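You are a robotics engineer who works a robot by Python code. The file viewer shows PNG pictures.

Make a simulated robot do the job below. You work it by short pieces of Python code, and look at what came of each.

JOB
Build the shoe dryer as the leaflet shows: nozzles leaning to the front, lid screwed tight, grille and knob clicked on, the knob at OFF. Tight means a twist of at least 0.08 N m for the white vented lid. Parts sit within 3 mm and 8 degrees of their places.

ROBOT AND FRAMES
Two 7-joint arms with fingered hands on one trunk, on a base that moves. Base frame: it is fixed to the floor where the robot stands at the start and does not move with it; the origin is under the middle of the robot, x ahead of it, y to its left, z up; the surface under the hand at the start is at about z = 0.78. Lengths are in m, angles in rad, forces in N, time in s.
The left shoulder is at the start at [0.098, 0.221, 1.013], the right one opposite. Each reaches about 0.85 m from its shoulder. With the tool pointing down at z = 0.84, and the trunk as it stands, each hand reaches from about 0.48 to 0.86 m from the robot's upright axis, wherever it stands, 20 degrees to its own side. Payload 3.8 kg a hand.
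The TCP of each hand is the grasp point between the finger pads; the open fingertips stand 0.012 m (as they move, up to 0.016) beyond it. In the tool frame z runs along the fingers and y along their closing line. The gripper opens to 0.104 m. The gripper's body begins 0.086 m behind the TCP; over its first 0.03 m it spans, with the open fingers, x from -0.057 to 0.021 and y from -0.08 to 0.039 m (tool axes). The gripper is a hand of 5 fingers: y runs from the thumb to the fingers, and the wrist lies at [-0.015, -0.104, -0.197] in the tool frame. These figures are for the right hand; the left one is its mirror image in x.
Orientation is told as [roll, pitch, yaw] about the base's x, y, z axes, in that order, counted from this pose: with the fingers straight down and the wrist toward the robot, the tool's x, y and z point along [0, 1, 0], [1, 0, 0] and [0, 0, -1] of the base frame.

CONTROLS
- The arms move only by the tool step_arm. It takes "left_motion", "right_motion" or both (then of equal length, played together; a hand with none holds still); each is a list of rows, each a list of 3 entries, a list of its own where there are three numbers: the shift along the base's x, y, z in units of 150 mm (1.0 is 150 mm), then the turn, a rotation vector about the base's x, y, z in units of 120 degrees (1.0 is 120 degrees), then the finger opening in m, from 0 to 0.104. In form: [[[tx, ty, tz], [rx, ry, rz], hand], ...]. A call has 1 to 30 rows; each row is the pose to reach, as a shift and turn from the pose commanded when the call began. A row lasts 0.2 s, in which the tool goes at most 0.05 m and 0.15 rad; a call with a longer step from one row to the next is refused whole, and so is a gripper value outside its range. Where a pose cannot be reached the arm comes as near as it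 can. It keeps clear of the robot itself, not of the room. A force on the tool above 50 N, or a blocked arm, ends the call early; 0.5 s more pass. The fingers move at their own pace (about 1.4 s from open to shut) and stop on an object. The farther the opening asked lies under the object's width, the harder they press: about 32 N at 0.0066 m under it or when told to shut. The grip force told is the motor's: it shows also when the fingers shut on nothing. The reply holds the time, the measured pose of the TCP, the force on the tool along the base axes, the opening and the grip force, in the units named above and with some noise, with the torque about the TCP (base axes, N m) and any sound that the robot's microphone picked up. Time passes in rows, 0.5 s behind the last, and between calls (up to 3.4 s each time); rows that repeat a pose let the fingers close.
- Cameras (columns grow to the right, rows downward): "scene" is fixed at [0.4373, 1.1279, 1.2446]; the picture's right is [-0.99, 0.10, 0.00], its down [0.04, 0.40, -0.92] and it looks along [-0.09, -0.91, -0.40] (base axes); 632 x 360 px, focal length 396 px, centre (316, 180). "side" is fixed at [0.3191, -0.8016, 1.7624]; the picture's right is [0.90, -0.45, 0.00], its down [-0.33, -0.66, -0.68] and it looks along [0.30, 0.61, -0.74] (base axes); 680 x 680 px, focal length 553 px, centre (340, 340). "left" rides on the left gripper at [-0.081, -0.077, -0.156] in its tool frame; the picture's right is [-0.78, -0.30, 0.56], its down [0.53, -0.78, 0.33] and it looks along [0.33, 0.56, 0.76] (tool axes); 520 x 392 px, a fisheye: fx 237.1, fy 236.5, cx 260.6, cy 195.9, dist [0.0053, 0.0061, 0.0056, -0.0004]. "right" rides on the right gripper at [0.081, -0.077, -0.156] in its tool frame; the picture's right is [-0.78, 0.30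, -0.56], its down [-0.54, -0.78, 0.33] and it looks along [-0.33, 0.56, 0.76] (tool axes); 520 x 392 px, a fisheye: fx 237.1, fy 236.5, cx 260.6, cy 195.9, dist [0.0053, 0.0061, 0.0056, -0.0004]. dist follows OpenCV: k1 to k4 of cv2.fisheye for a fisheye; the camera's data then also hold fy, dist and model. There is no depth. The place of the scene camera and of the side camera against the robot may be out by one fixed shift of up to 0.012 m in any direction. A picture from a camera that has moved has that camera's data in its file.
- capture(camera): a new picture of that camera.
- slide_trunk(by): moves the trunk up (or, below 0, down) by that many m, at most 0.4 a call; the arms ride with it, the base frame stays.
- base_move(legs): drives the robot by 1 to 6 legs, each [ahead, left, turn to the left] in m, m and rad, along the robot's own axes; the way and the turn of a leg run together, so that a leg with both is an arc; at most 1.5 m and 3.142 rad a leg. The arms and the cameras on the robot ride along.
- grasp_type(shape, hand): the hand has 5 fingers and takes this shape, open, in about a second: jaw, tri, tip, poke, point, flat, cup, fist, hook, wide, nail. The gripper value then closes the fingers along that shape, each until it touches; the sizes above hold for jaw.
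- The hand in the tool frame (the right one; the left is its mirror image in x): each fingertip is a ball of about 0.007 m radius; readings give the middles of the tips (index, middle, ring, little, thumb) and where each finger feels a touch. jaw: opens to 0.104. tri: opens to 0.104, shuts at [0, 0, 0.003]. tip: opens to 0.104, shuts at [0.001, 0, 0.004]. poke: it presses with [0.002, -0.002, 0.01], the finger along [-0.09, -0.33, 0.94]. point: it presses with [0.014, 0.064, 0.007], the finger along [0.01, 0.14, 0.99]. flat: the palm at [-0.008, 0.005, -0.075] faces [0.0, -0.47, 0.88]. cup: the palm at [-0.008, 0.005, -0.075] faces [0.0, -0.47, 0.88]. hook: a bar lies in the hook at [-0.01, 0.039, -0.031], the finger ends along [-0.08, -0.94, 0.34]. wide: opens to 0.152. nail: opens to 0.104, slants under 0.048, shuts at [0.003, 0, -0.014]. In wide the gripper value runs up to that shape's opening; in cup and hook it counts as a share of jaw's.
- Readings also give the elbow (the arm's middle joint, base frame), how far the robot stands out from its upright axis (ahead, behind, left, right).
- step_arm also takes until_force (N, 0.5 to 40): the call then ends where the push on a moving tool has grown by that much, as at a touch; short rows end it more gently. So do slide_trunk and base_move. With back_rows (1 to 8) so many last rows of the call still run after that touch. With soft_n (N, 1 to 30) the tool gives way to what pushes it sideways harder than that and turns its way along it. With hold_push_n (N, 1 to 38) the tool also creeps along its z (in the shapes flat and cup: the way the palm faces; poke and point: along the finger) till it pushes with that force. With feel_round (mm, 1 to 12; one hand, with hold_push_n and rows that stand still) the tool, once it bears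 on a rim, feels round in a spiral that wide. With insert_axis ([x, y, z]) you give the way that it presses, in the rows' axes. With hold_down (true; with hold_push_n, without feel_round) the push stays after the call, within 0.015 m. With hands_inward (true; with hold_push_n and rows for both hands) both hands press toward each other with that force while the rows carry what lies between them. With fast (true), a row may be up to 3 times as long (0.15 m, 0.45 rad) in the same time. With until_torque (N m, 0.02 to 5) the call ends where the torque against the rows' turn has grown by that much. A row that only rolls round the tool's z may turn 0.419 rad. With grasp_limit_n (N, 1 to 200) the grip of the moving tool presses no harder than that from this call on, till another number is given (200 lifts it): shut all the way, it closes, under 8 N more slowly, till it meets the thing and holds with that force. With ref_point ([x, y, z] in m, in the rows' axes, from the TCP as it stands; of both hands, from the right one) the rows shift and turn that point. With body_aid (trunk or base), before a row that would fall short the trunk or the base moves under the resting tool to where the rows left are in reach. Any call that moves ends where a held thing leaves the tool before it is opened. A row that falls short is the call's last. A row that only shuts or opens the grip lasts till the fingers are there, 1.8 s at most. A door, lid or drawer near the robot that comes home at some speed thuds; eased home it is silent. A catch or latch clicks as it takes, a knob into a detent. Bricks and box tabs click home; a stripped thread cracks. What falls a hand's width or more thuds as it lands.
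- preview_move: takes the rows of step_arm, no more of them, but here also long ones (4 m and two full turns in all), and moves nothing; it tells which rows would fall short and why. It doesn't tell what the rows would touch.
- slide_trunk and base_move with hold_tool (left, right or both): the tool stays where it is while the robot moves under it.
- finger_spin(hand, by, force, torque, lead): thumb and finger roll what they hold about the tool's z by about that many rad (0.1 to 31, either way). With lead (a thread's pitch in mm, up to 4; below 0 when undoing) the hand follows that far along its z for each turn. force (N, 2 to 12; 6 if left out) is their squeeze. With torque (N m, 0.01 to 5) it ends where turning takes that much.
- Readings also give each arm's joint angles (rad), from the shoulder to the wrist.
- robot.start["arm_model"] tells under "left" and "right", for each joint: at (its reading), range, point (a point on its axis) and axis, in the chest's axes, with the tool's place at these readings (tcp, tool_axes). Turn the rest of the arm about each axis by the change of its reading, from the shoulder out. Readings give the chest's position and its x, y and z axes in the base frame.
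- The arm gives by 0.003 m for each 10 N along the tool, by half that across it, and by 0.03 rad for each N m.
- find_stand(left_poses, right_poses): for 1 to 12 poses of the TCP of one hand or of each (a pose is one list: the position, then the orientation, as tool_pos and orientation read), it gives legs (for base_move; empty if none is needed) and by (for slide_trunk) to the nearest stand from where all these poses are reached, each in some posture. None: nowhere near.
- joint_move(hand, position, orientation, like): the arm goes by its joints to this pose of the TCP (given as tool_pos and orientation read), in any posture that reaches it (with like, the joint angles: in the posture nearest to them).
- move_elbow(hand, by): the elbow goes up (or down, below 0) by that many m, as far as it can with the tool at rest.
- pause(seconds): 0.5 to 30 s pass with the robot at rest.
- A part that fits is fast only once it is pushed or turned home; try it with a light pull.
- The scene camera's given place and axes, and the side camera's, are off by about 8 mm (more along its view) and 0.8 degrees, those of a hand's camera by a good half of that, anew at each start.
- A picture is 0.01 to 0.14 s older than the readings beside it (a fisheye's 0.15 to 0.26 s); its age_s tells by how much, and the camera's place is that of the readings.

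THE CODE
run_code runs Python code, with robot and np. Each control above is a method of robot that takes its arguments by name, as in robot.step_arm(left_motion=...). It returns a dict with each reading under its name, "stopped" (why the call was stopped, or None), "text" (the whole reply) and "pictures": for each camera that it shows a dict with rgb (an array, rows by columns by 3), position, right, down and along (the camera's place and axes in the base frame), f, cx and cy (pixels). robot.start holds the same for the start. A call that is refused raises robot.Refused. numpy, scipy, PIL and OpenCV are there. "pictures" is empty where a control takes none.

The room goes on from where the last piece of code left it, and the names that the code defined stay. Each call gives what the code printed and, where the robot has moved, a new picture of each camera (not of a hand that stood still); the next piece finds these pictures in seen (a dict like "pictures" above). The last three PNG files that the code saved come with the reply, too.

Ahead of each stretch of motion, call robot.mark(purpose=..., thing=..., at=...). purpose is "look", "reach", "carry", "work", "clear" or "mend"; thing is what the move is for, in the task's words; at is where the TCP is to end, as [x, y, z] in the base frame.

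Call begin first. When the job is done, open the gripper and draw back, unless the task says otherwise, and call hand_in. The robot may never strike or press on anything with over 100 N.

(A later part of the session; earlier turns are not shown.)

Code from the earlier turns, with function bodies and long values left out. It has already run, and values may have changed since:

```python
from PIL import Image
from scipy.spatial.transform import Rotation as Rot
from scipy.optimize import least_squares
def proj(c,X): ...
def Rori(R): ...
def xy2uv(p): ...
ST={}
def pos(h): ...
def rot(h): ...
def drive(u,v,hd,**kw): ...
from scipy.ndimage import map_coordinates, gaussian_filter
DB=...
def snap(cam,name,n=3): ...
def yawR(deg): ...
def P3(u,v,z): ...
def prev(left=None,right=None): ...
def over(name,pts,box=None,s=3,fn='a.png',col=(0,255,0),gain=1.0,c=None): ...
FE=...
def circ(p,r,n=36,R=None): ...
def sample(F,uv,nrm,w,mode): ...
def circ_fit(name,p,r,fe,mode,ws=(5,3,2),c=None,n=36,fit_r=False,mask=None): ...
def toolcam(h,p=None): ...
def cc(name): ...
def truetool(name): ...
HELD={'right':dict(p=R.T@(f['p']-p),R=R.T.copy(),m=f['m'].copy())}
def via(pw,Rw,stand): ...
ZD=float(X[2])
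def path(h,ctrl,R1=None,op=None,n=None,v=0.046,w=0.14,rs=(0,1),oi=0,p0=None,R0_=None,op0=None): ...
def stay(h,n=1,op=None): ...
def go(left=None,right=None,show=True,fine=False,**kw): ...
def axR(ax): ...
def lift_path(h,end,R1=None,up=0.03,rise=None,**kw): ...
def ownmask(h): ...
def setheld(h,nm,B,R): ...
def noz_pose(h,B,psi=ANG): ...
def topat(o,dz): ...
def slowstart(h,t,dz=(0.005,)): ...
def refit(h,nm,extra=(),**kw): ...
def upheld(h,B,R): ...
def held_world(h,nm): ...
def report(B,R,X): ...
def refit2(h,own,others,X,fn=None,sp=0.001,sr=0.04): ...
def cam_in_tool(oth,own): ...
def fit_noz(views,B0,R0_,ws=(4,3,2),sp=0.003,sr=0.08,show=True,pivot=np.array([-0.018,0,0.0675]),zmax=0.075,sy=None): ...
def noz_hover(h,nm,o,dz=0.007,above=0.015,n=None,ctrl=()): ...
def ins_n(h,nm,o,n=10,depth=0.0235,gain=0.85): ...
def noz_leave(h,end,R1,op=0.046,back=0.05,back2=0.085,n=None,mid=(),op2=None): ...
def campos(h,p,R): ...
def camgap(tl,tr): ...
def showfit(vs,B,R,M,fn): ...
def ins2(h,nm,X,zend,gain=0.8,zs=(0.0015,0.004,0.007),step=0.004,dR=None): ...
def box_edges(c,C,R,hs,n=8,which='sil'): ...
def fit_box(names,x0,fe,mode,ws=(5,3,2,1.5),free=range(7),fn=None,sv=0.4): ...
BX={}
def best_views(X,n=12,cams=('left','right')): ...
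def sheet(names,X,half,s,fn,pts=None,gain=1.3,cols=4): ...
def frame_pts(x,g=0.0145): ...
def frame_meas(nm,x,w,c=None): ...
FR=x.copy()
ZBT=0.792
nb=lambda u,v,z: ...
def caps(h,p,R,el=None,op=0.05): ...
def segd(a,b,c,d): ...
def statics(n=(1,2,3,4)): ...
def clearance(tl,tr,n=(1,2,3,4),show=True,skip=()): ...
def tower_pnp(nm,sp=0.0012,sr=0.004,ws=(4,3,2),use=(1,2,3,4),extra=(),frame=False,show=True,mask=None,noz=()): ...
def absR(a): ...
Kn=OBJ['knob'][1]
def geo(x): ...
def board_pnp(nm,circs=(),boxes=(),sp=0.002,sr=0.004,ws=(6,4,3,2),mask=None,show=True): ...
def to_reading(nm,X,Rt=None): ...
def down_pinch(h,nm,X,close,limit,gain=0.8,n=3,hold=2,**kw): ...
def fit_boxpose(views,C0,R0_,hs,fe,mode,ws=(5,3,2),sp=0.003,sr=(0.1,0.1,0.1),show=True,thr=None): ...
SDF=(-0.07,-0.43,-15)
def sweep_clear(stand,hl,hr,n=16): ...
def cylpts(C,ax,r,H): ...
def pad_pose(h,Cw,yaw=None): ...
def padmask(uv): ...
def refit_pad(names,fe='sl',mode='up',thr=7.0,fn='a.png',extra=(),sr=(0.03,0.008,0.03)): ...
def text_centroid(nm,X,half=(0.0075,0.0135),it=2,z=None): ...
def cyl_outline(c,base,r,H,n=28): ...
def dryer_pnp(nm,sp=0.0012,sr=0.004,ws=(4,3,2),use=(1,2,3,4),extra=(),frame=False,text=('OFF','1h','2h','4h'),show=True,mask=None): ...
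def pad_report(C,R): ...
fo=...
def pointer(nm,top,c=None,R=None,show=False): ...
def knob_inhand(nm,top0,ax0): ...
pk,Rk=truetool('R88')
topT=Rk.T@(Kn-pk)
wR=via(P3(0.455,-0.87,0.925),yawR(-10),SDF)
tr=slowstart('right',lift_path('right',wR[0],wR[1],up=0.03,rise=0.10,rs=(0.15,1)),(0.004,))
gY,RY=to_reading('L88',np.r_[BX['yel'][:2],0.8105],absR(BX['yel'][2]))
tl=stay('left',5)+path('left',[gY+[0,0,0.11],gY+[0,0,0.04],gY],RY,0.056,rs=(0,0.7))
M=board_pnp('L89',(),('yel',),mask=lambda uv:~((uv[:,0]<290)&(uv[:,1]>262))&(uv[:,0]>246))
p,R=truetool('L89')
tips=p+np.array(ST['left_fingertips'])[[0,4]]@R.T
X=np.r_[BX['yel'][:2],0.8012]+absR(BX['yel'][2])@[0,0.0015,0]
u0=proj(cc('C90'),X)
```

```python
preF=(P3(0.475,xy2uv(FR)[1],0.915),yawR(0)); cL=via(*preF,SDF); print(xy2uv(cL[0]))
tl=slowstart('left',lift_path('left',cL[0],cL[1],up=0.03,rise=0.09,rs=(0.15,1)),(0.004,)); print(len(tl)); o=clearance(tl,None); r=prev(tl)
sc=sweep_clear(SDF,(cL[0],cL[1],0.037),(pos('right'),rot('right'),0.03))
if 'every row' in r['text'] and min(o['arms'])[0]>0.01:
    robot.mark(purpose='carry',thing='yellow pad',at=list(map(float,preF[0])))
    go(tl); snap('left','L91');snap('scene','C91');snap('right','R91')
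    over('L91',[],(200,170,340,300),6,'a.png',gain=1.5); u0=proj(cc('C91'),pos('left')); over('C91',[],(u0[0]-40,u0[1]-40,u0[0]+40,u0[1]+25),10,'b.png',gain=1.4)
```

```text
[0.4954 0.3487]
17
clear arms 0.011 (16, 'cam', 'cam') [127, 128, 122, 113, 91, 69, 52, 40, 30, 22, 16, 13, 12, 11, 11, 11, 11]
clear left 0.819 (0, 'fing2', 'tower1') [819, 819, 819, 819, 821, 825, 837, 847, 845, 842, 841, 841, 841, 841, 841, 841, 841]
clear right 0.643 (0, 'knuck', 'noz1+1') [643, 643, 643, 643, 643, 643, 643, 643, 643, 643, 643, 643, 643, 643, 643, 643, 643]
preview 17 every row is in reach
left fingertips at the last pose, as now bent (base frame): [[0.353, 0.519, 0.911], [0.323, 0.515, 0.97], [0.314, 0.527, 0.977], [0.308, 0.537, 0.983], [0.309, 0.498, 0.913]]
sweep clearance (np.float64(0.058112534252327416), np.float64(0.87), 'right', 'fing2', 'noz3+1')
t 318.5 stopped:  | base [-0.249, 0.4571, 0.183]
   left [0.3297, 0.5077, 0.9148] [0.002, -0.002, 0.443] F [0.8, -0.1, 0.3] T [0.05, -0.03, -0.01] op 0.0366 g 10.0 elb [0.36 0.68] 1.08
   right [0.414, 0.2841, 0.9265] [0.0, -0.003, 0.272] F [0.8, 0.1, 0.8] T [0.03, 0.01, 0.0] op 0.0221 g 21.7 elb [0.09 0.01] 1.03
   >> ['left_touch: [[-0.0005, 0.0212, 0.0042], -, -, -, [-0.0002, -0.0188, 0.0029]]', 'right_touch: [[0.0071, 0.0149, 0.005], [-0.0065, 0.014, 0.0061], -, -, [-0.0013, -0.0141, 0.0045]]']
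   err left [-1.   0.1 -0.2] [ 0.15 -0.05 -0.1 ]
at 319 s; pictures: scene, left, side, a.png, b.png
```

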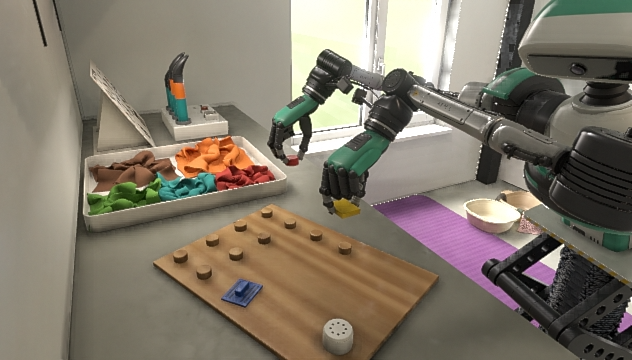

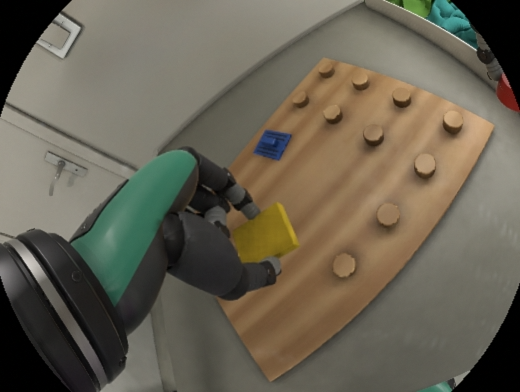

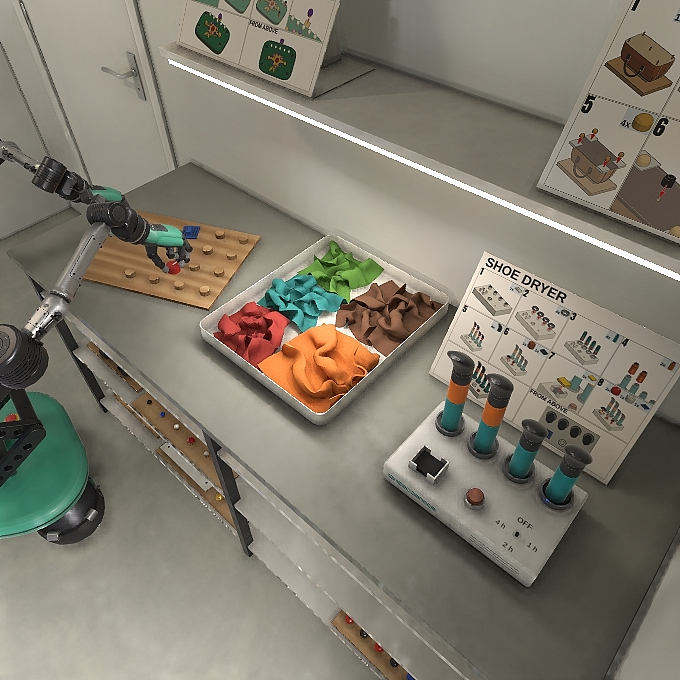

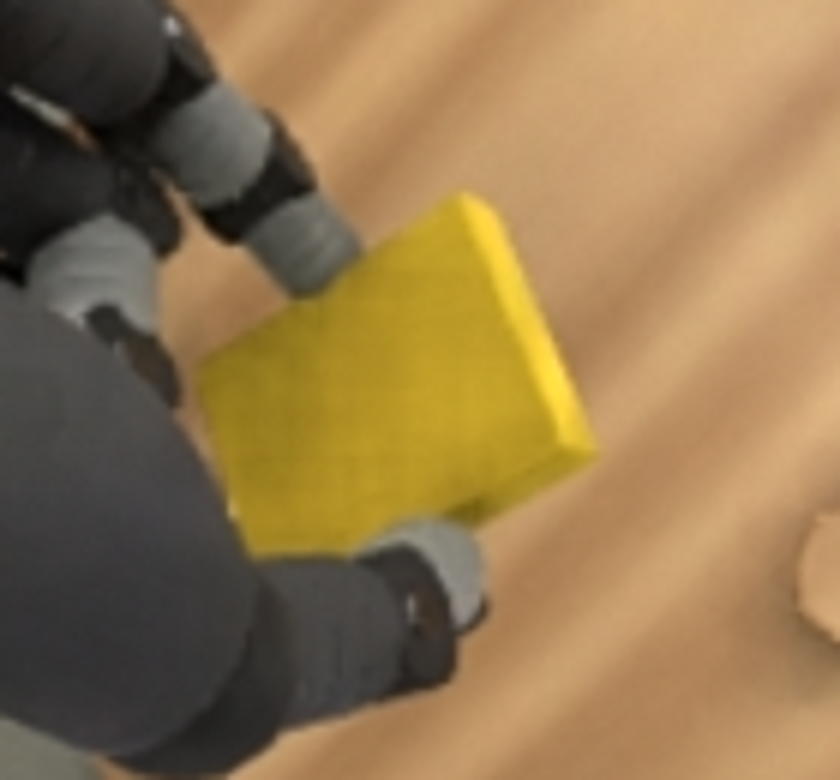

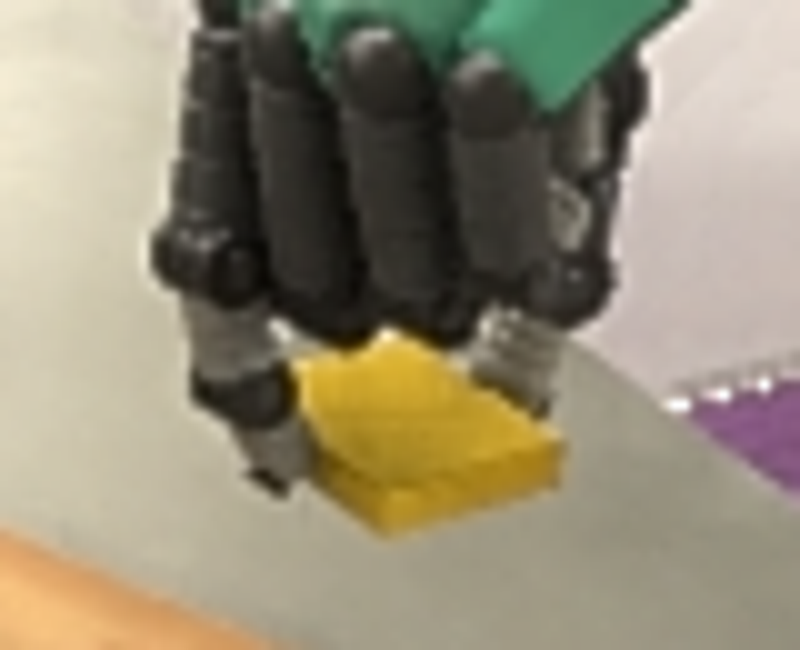

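```python
robot.mark(purpose='carry',thing='yellow pad',at=list(map(float,preF[0])))
drive(*SDF)
snap('left','L92');snap('right','R92');snap('side','S92')
dryer_pnp('L92',use=(2,3,4),sp=0.0015); dryer_pnp('R92',use=(2,3,4),sp=0.0015)
def fit_boxpose(views,C0,R0_,hs,fe,mode,ws=(5,3,2),sp=0.003,sr=(0.1,0.1,0.1),show=True,thr=None):
    x=np.zeros(6); Fs=[FE[fe](DB[v[0]]['rgb']) for v in views]; nv=len(views); own=[bool(v[3]) for v in views]; sh=np.zeros((nv,2)); sp=np.ones(3)*sp
    pose=lambda x:(C0+R0_@x[:3],R0_@Rot.from_rotvec(x[3:6]).as_matrix())
    for w in ws:
        D=[]
        for k,(v,F) in enumerate(zip(views,Fs)):
            A,uv,nr=box_edges(v[1],*pose(x),hs,n=12); uv=uv+sh[k]*1000; d,st=sample(F,uv,nr,w,mode); ok=st>0.3*np.percentile(st,70)
            if thr: q=uv+(d[:,None]+2.5)*nr; ok&=map_coordinates(F,[q[:,1]-.5,q[:,0]-.5],order=1,mode='nearest')>thr
            if v[2] is not None: ok&=v[2](uv)
            D.append((A[ok],(uv+d[:,None]*nr)[ok],nr[ok]))
        def f(y):
            C,R=pose(y); S=y[6:6+2*nv].reshape(nv,2)*1000; b=y[6+2*nv:]*1000
            return np.concatenate([(np.sum((proj(v[1],C+(d[0]*hs)@R.T)+S[k]-d[1])*d[2],1)+b[k])/0.6 for k,(v,d) in enumerate(zip(views,D))]+[y[:3]/sp,y[3:6]/np.array(sr),(S/np.where(own,0.05,0.6)[:,None]).ravel(),b/0.5])
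        s=least_squares(f,np.r_[x,sh.ravel(),np.zeros(nv)],x_scale=0.001,loss='soft_l1',f_scale=0.7); x=s.x[:6]; sh=s.x[6:6+2*nv].reshape(nv,2)
    if show:
        Cv=np.linalg.inv(s.jac.T@s.jac); print('n',[len(d[0]) for d in D],'med %.2f'%(np.median(np.abs(s.fun[:-6-3*nv]))*0.6),'dC',np.round(x[:3]*1000,1),'drot',np.round(np.degrees(x[3:]),1),'sd',np.round(np.sqrt(np.diag(Cv))[:6]*[1e3,1e3,1e3,57,57,57],1),'bias',np.round(s.x[-nv:]*1000,2))
    return (*pose(x),[d[1] for d in D])
R0p=np.array([[0,1,0],[1,0,0],[0,0,-1.]]); hsY=np.array([0.02,0.025,0.004]); board_pnp('L91',(),('gr',),sp=0.001)
def padmask(uv): return ~(((uv[:,0]<284)&(uv[:,1]>255))|((uv[:,0]<240)&(uv[:,1]>249)))
for vs in ([('L90',toolcam('left'),padmask,True)],[('L91',toolcam('left'),padmask,True)],[('L92',toolcam('left'),padmask,True)],[('L91',toolcam('left'),padmask,True),('L92',toolcam('left'),padmask,True),('C91',cam_in_tool('C91','L91'),None,False),('R92',cam_in_tool('R92','L92'),None,False)]):
    C,R,M=fit_boxpose(vs,np.array([0,0.001,0.0052]),R0p,hsY,'ylw','up',ws=(4,3,2),sp=(0.0008,0.0015,0.0005),sr=(0.04,0.015,0.04))
print(C,R); ims=[]
for v,m in zip(vs,M):
    u0=proj(v[1],C); hf=45 if v[3] else 25; ims.append(over(v[0],[box_edges(v[1],C,R,hsY)[1],m],(int(u0[0])-hf,int(u0[1])-hf,int(u0[0])+hf,int(u0[1])+hf),225//hf,None,gain=1.4))
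Image.fromarray(np.hstack(ims)).save('a.png')
```

```text
leg [ 0.2073 -0.9241] -0.0647993877991494 goal [ 0.0945 -0.4253] 0.1182006122008506
t 323.8 stopped:  | base [0.1077, -0.4194, 0.137]
   left [0.6843, -0.4024, 0.916] [-0.001, -0.001, 0.399] F [-0.3, 0.4, -0.2] T [-0.03, -0.02, 0.01] op 0.0366 g 10.4 elb [ 0.37 -0.28] 1.08
   right [0.7585, -0.6285, 0.9265] [-0.001, -0.003, 0.222] F [-0.3, 0.4, 0.1] T [0.03, -0.02, 0.0] op 0.0214 g 22.2 elb [ 0.07 -0.95] 1.02
   >> ['left_touch: [[-0.0005, 0.0211, 0.0036], -, -, -, [-0.0006, -0.0193, 0.0029]]', 'right_touch: [[0.0061, 0.0142, 0.0046], [-0.0058, 0.0138, 0.0057], -, -, [0.0, -0.0148, 0.0048]]']
L92 pd [-0.5  1.   0.7  1.7 -0.1  2.2] n [30, 31, 27] [0.13, 0.12, 0.26, 0.06] [] off [-0.3  1.  -0.4] rot [ 0.06 -0.02 -0.15]
R92 pd [-1.2  0.3 -1.  -0.6 -1.2  0.6] n [30, 31, 25] [0.24, 0.08, 0.19, 0.09] [] off [-1.5  0.9 -0.2] rot [ 0.05  0.06 -0.02]
L91 pd [ 0.1 -0.5 -0.2  4.3  1.2 -0.4] pts [] n [36] off [ 1.2 -0.5  0.3] rot [-0.05 -0.2  -0.14]
n [34] med 0.25 dC [-1.   0.7 -0. ] drot [-5.1 -0.4 -0.6] sd [0.3 0.3 0.5 1.3 1.  0.6] bias [0.67]
n [35] med 0.19 dC [-0.4 -0.3 -0.1] drot [1.8 0.4 1.6] sd [0.3 0.3 0.5 1.2 1.1 0.7] bias [-0.12]
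n [35] med 0.36 dC [-1.5 -0.3 -0.2] drot [-0.3 -2.1  0.5] sd [0.4 0.4 0.6 1.2 3.2 0.6] bias [-0.04]
n [35, 35, 40, 39] med 0.35 dC [-0.5 -0.2 -0.5] drot [ 2.1 -0.7  1.7] sd [0.4 0.3 0.7 0.8 1.  0.4] bias [-0.11 -0.48  0.28 -0.5 ]
[-0.0002  0.0005  0.0057] [[ 0.0291  0.9989 -0.0376]
 [ 0.9995 -0.0296 -0.0113]
 [-0.0124 -0.0372 -0.9992]]
at 324 s; pictures: scene, right, left, side, a.png
```

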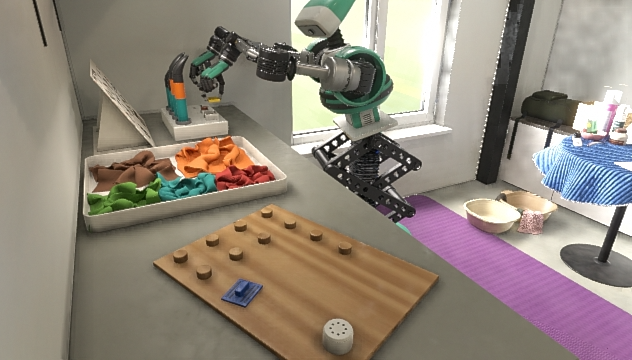

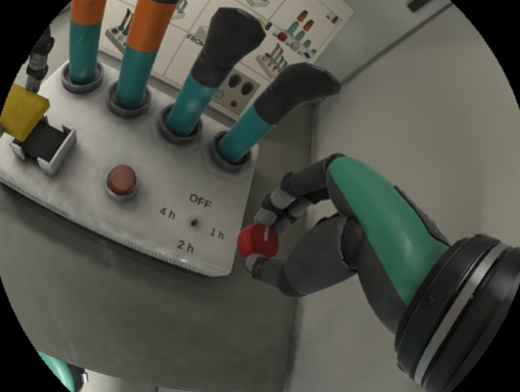

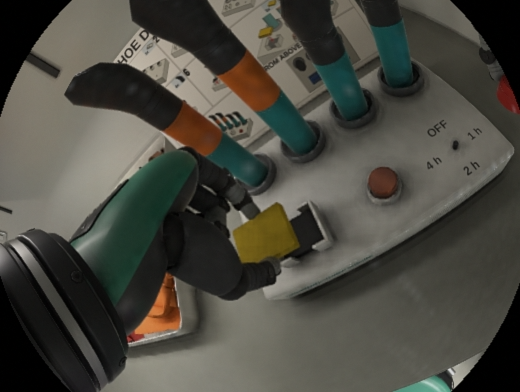

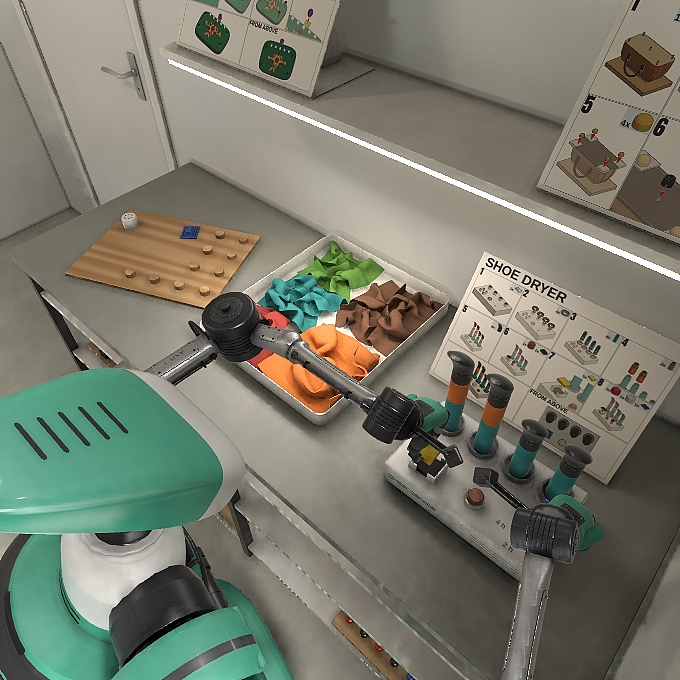

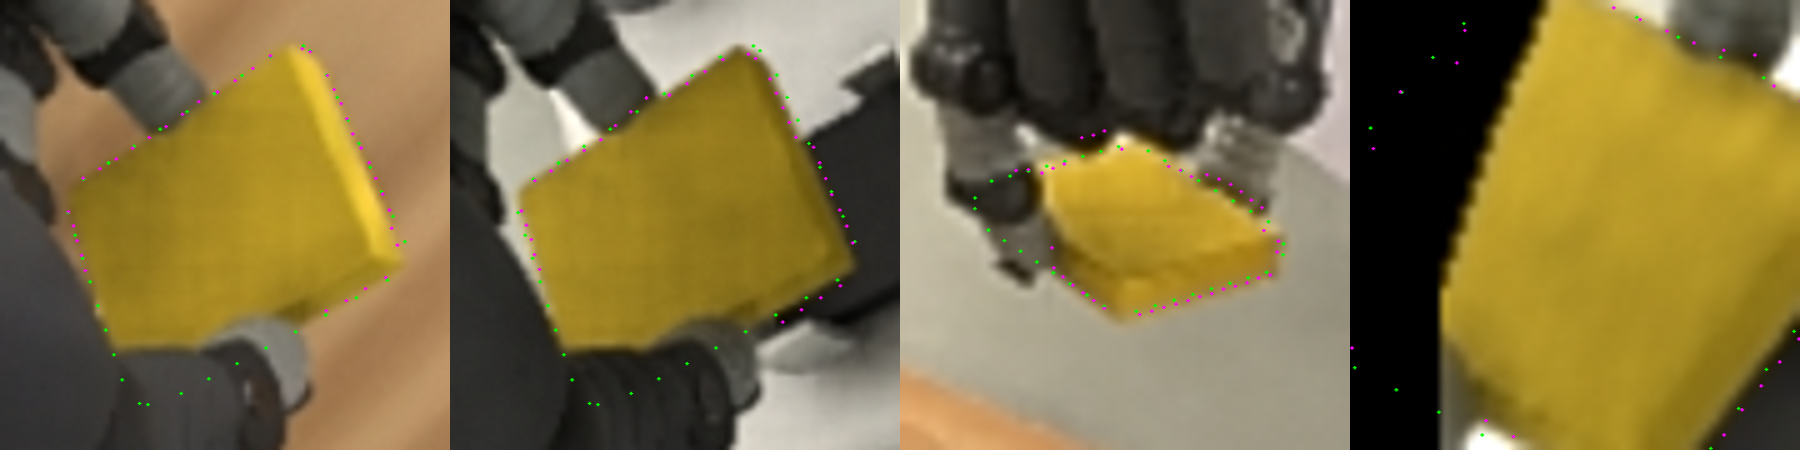

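```python
FE['yl2']=lambda I:-(0.3*I[...,0]+0.7*I[...,1]-I[...,2])
m91=lambda uv:(uv[:,0]>proj(cc('C91'),truetool('L91')[0])[0]-10)&(uv[:,1]>proj(cc('C91'),truetool('L91')[0])[1]+0)
for vs in ([('L90',toolcam('left'),padmask,True)],[('L91',toolcam('left'),padmask,True)],[('L92',toolcam('left'),padmask,True)],[('L91',toolcam('left'),padmask,True),('L92',toolcam('left'),padmask,True),('C91',cam_in_tool('C91','L91'),m91,False)]):
    C,R,M=fit_boxpose(vs,np.array([0,0.001,0.0052]),R0p,hsY,'yl2','up',ws=(3,2,1.5),sp=(0.0008,0.0015,0.0005),sr=(0.04,0.015,0.04))
print(C,R); ims=[]
for v,m in zip(vs,M):
    u0=proj(v[1],C); hf=45 if v[3] else 25; ims.append(over(v[0],[box_edges(v[1],C,R,hsY)[1],m],(int(u0[0])-hf,int(u0[1])-hf,int(u0[0])+hf,int(u0[1])+hf),270//hf+(0 if v[3] else 0.8),None,gain=1.4))
Image.fromarray(np.hstack([im[:540] for im in ims])).save('a.png')
```

```text
n [34] med 0.20 dC [-0.2  1.9 -0. ] drot [-4.7 -0.3 -2.3] sd [0.3 0.3 0.5 1.1 1.  0.6] bias [-0.64]
n [34] med 0.13 dC [-0.6  0.2 -0.1] drot [0.1 0.2 0.8] sd [0.3 0.3 0.5 1.1 0.9 0.5] bias [-0.34]
n [34] med 0.20 dC [-0.7  0.3 -0.2] drot [ 0.4 -0.3  0.8] sd [0.3 0.3 0.6 1.1 0.9 0.6] bias [-0.51]
n [34, 34, 24] med 0.15 dC [-0.6  0.3 -0.3] drot [-0.  -0.1  0.8] sd [0.3 0.3 0.6 0.8 0.7 0.4] bias [-0.28 -0.44 -0.24]
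[0.0003 0.0004 0.0055] [[ 0.0142  0.9999  0.    ]
 [ 0.9999 -0.0142 -0.001 ]
 [-0.001   0.     -1.    ]]
at 324 s; pictures: a.png
```

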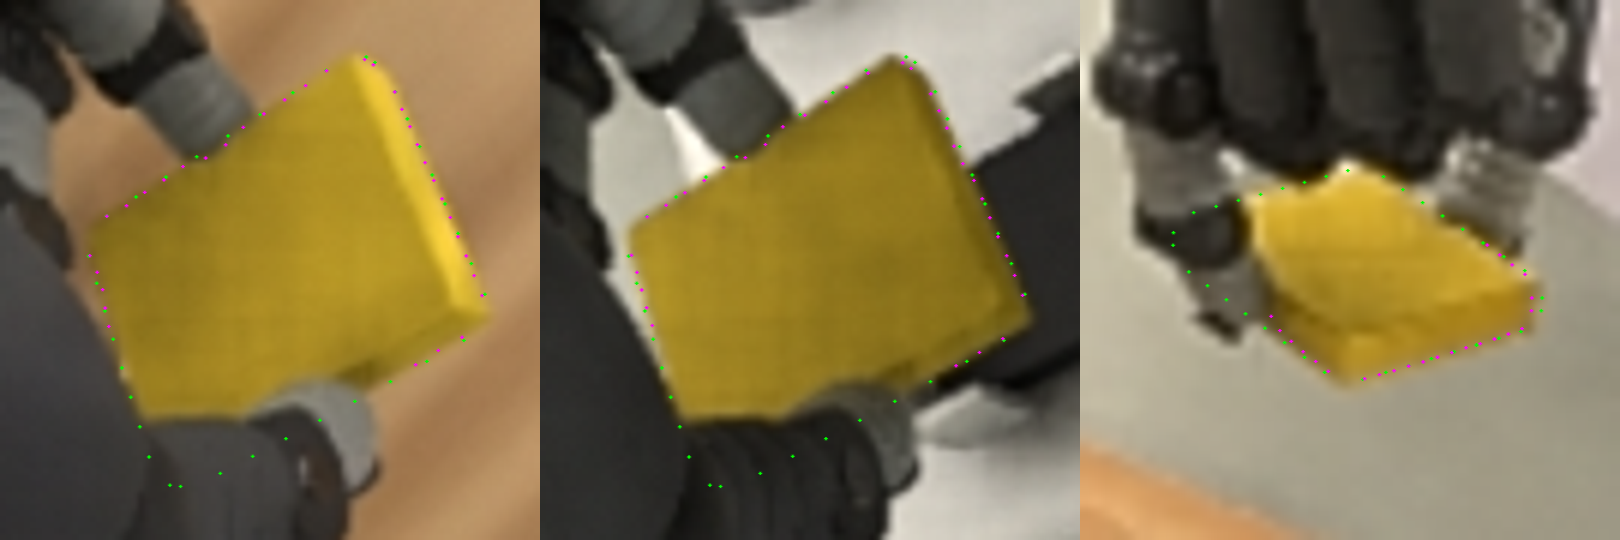

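```python
HELD['left']=dict(p=np.array([0.0003,0.0006,0.0055]),R=R,ax=R[:,2],hs=hsY,kind='yel')
g,Rt=to_reading('L92',*pad_pose('left',np.r_[FR[:2],FR[5]+0.004+0.0075]))
tl=path('left',[g+[0,0,0.022],g],Rt,n=6,rs=(0,0.75)); clearance(tl,None)
robot.mark(purpose='carry',thing='yellow pad',at=list(map(float,g-[0,0,0.022])))
go(tl); snap('left','L93');snap('right','R93')
dryer_pnp('L93',use=(2,3,4)); dryer_pnp('R93',use=(2,3,4)); Cw,Rw=held_world('left','L93'); pad_report(Cw,Rw)
C2,R2,M=fit_boxpose([('L93',cc('L93'),padmask,True),('R93',cc('R93'),lambda uv:(uv[:,0]>30)&(np.hypot(uv[:,0]-260.6,uv[:,1]-195.9)<262),False)],Cw,Rw,hsY,'yl2','up',ws=(3,2,1.5),sp=(0.0008,0.001,0.0005),sr=(0.02,0.01,0.02)); pad_report(C2,R2)
over('L93',[box_edges(cc('L93'),Cw,Rw,hsY)[1],fo],(220,190,340,290),8,'a.png',gain=1.7)
u0=proj(cc('R93'),Cw); over('R93',[box_edges(cc('R93'),Cw,Rw,hsY)[1],fo],(0,u0[1]-40,95,u0[1]+55),9,'b.png',gain=1.7)
```

```text
clear arms 0.01 (0, 'cam', 'cam') [10, 12, 16, 20, 23, 23]
clear left 0.043 (5, 'fing2', 'tower1') [51, 47, 44, 43, 43, 43]
clear right 0.052 (0, 'knuck', 'noz4-1') [52, 52, 52, 52, 52, 52]
t 325.4 stopped:  | base [0.1076, -0.4192, 0.137]
   left [0.7003, -0.4036, 0.8731] [0.001, 0.002, 0.37] F [0.2, -0.6, -0.1] T [0.02, 0.03, -0.01] op 0.0366 g 10.2 elb [ 0.38 -0.29] 1.06
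   right [0.7585, -0.6272, 0.9252] [-0.001, -0.003, 0.222] F [-0.3, 0.0, 0.1] T [0.0, -0.01, -0.01] op 0.0208 g 22.4 elb [ 0.07 -0.95] 1.02
   >> ['left_touch: [[-0.0004, 0.0217, 0.0038], -, -, -, [-0.0008, -0.0193, 0.0028]]', 'right_touch: [[0.0071, 0.0136, 0.0045], [-0.0069, 0.0144, 0.006], -, -, [-0.0009, -0.0146, 0.0048]]']
   err left [ 0.4  0.8 -2.9] [0.09 0.06 0.01]
L93 pd [-1.   0.7 -0.9  0.4  0.3  2.1] n [20, 25, 27] [0.11, 0.33, 0.13, 0.2] [] off [-0.9  0.5  1.1] rot [ 0.03  0.05 -0.11]
R93 pd [ 0.1  0.6 -1.2 -1.6 -0.2  0.9] n [31, 26, 25] [0.37, 0.09, 0.19, 0.09] [] off [-1.4 -0.4  0.7] rot [-0.    0.06 -0.09]
   pad-frame (u,v,z) [-0.1  0.4 10.1] rot [0.1 0.1 0. ]
n [35, 32] med 0.14 dC [-0.3 -0.1 -0.2] drot [ 0.3 -0.2  0.1] sd [0.3 0.3 0.6 0.8 0.6 0.4] bias [-0.29 -0.17]
   pad-frame (u,v,z) [-0.4  0.3  9.9] rot [ 0.4 -0.1  0.2]
at 325 s; pictures: scene, left, side, a.png, b.png
```

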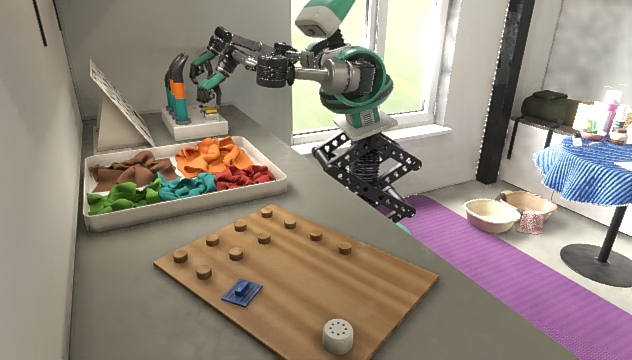

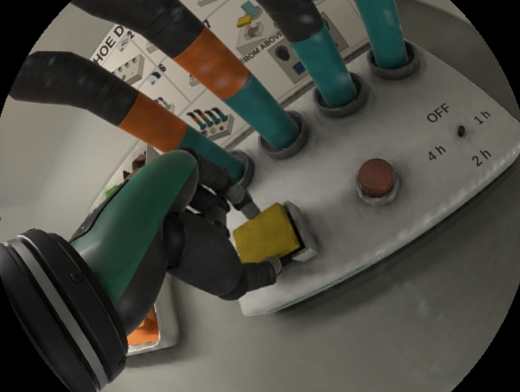

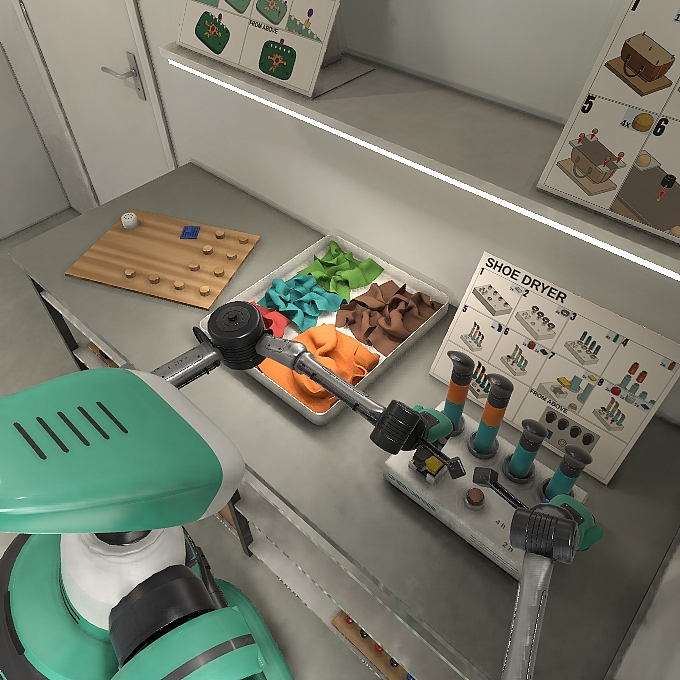

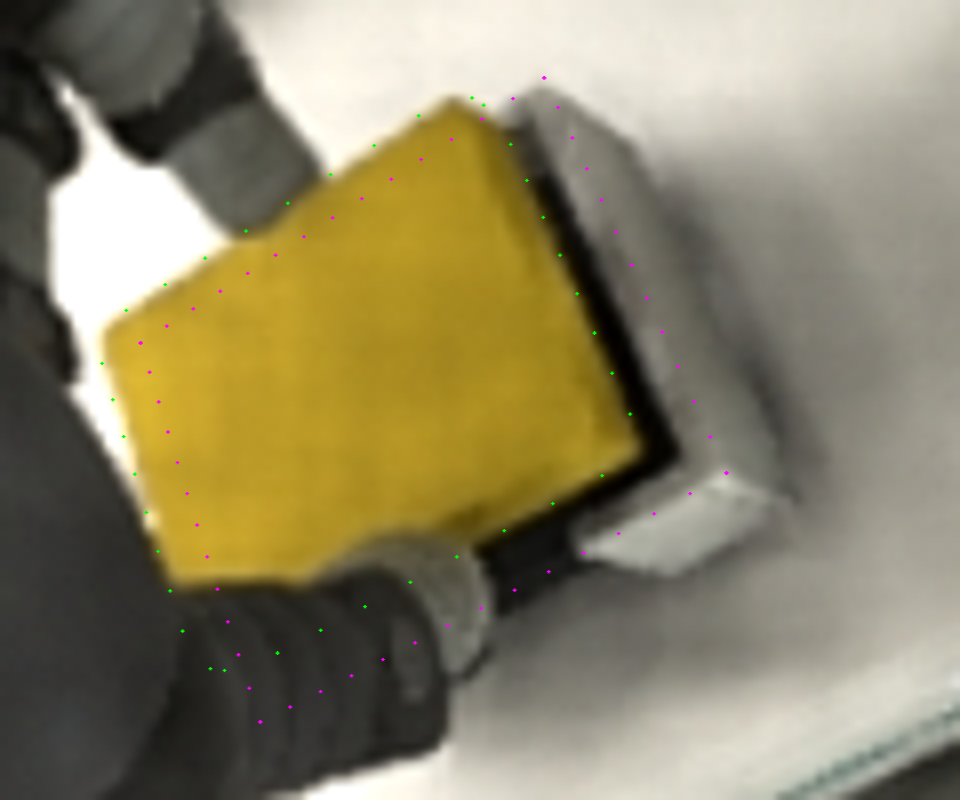

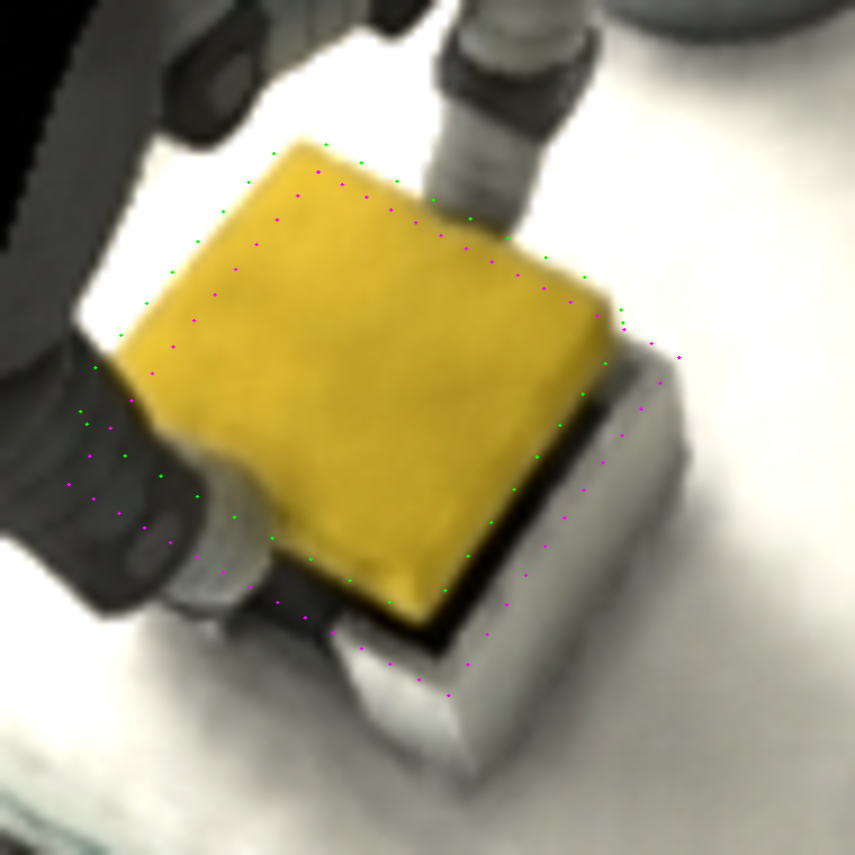

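```python
tl=ins2('left','L93',Cw,ZD+0.014-0.003,gain=1.0,zs=(0.003,0.006,0.009),step=0.004)
robot.mark(purpose='carry',thing='yellow pad',at=list(map(float,tl[-1][0])))
z0=pos('left')[2]; go(tl,None,fine=True,until_force=3); print('down',z0-pos('left')[2])
snap('left','L94');snap('right','R94'); dryer_pnp('L94',use=(2,3,4)); Cw,Rw=held_world('left','L94'); pad_report(Cw,Rw)
over('L94',[box_edges(cc('L94'),Cw,Rw,hsY)[1],fo],(210,170,330,290),7,'a.png',gain=1.7); over('R94',[],(0,85,105,190),8,'b.png',gain=1.5)
```

```text
offset [0. 0. 0.] drop 0.0234
t 327.3 stopped: stopped in row 7 (left hand): the force on the tool changed by as much as was asked; the commanded pose now li | base [0.1076, -0.4192, 0.137]
   left [0.6999, -0.4025, 0.8576] [0.002, 0.002, 0.37] F [-0.6, -0.4, 1.3] T [0.03, -0.01, 0.02] op 0.0366 g 9.8 elb [ 0.38 -0.29] 1.04
   right [0.7584, -0.6273, 0.9252] [-0.001, -0.003, 0.222] F [0.2, -0.5, -0.1] T [-0.02, -0.01, 0.0] op 0.0208 g 22.4 elb [ 0.07 -0.95] 1.02
   >> ['left_touch: [[-0.0002, 0.021, 0.0045], -, -, -, [-0.0003, -0.0187, 0.0015]]', 'right_touch: [[0.0079, 0.0134, 0.0048], [-0.0071, 0.0135, 0.0063], -, -, [0.0, -0.0152, 0.0038]]']
   err left [-0.4  1.1  7.9] [ 0.05  0.02 -0.  ]
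down 0.015499999999999958
L94 pd [ 0.1 -0.5 -0.1 -0.1  3.   0.5] n [21, 27, 23] [0.06, 0.16, 0.09, 0.21] [] off [ 0.4 -0.7 -0.1] rot [-0.15  0.05 -0.08]
   pad-frame (u,v,z) [ 0.7 -0.  -6.6] rot [-0.   0.2  0.1]
at 327 s; pictures: scene, left, side, a.png, b.png
```

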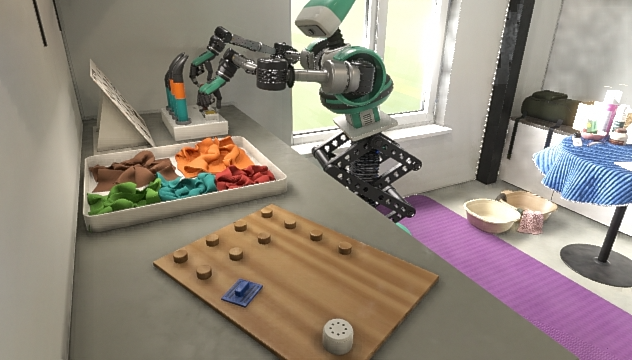

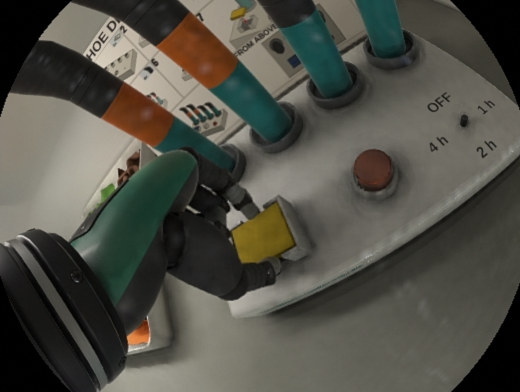

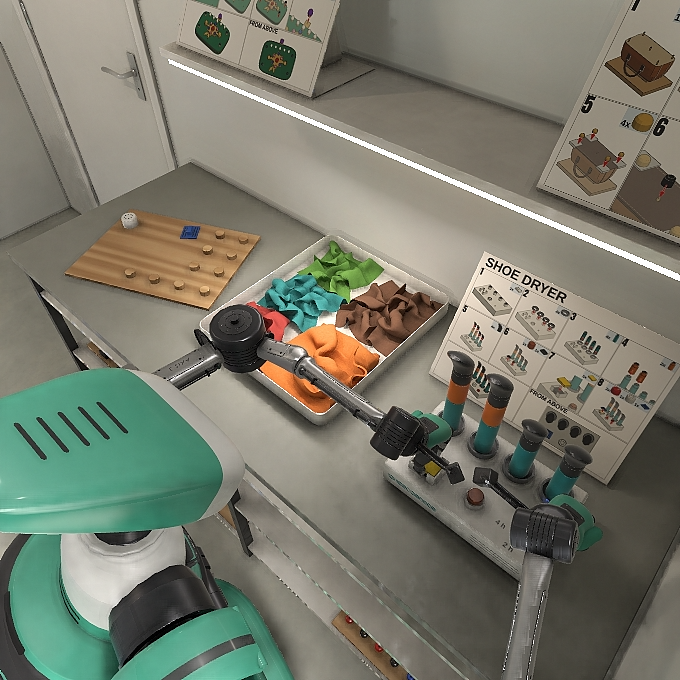

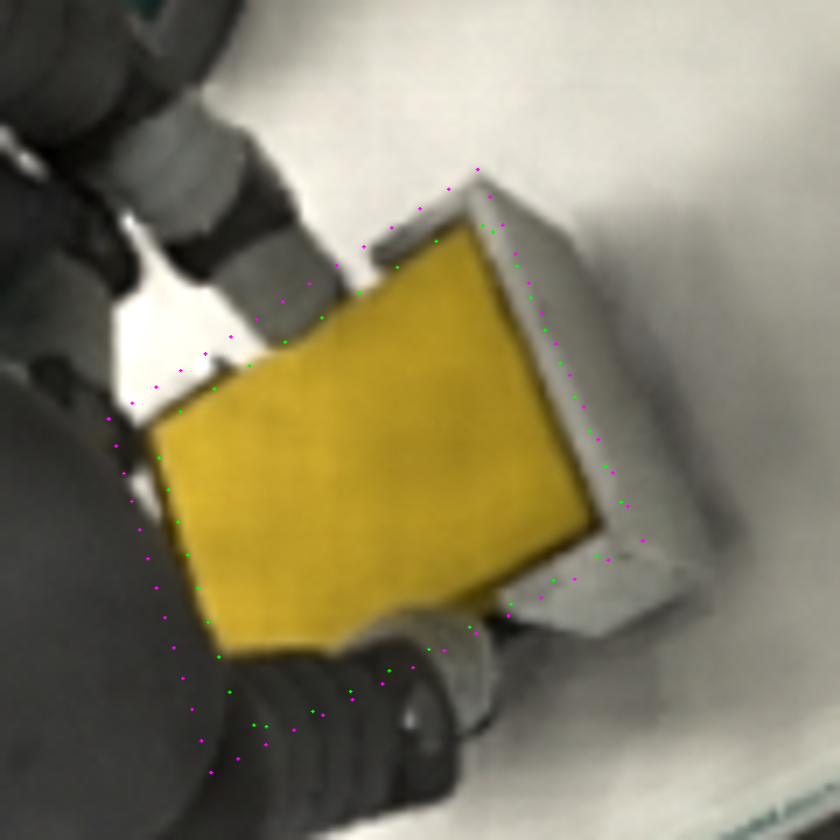

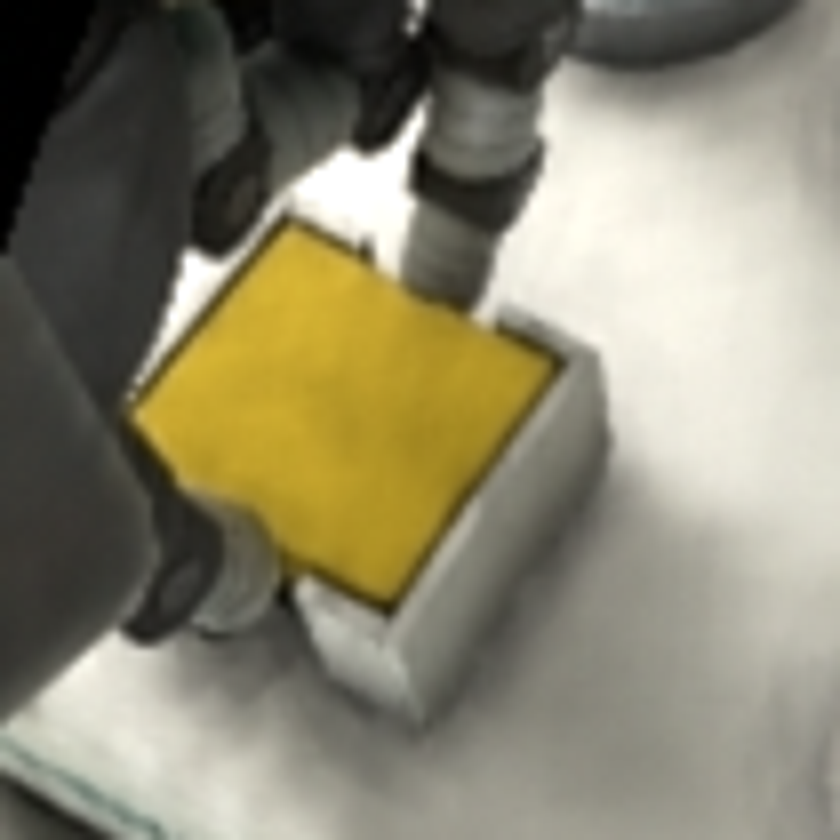

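```python
FE['rd2']=lambda I:-(I[...,0]-1.25*I[...,1]-0.0*I[...,2])
def rev_outline(c,B,R,prof_,n=40):
    """support points of a solid of revolution; prof_=[(r,z)...]"""
    P=np.vstack([circ(B+R[:,2]*z,r,180,R)[0] for r,z in prof_]); U=proj(c,P); a=(np.arange(n)+0.5)*2*np.pi/n; nr=np.stack([np.cos(a),np.sin(a)],-1); i=np.argmax(U@nr.T,0); return U[i],nr
def fit_prof(names,B,prof_,fe,mode,ws=(3,2,1.5),freez=()):
    x=np.r_[B[:2],[r for r,z in prof_],[prof_[i][1] for i in freez]]; k=len(prof_); Fs=[FE[fe](DB[n]['rgb']) for n in names]; cs=[cc(n) for n in names]
    def P(x):
        z=[q for _,q in prof_]
        for j,i in enumerate(freez): z[i]=x[2+k+j]
        return np.r_[x[:2],B[2]],np.eye(3),list(zip(x[2:2+k],z))
    for w in ws:
        D=[]
        for c,F in zip(cs,Fs):
            uv,nr=rev_outline(c,*P(x)); d,st=sample(F,uv,nr,w,mode); D.append((uv+d[:,None]*nr,nr,st>0.35*np.percentile(st,70)))
        s=least_squares(lambda y:np.concatenate([np.sum((rev_outline(c,*P(y))[0]-m)*nr,1)[ok] for c,(m,nr,ok) in zip(cs,D)]),x,x_scale=0.001,loss='soft_l1',f_scale=0.4,diff_step=1e-4); x=s.x
    print(np.round(x,4),'med %.2f'%np.median(np.abs(s.fun))); return P(x)
board_pnp('L87',('lid','knob'),('gr',),sp=0.0012)
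Bk,_,PK=fit_prof(['L7','L77','L78','L79','L80','R87','L87','C77','L6'],np.r_[Kn[:2],ZBT],[(0.016,0.0),(0.016,0.007),(0.0147,0.0147)],'rd2','up',freez=(2,))
sheet(['L7','L79','R87','L87','C77','R69'],Kn-[0,0,0.007],32,6,'a.png',pts=lambda nm:[rev_outline(cc(nm),Bk,np.eye(3),PK)[0]],cols=3)
Image.fromarray(np.hstack([over(n_,[],(225,210,295,280),9,None,gain=1.7) for n_ in('R88','R94')])).save('b.png')
```

```text
L87 pd [ 0.2  0.2 -0.1  2.5 -0.9 -2.1] pts [0.4, 0.09] n [36] off [ 0.1 -0.3  0. ] rot [-0.14 -0.13  0.03]
[0.2429 0.599  0.0157 0.0157 0.0152 0.0149] med 0.23
at 327 s; pictures: a.png, b.png
```

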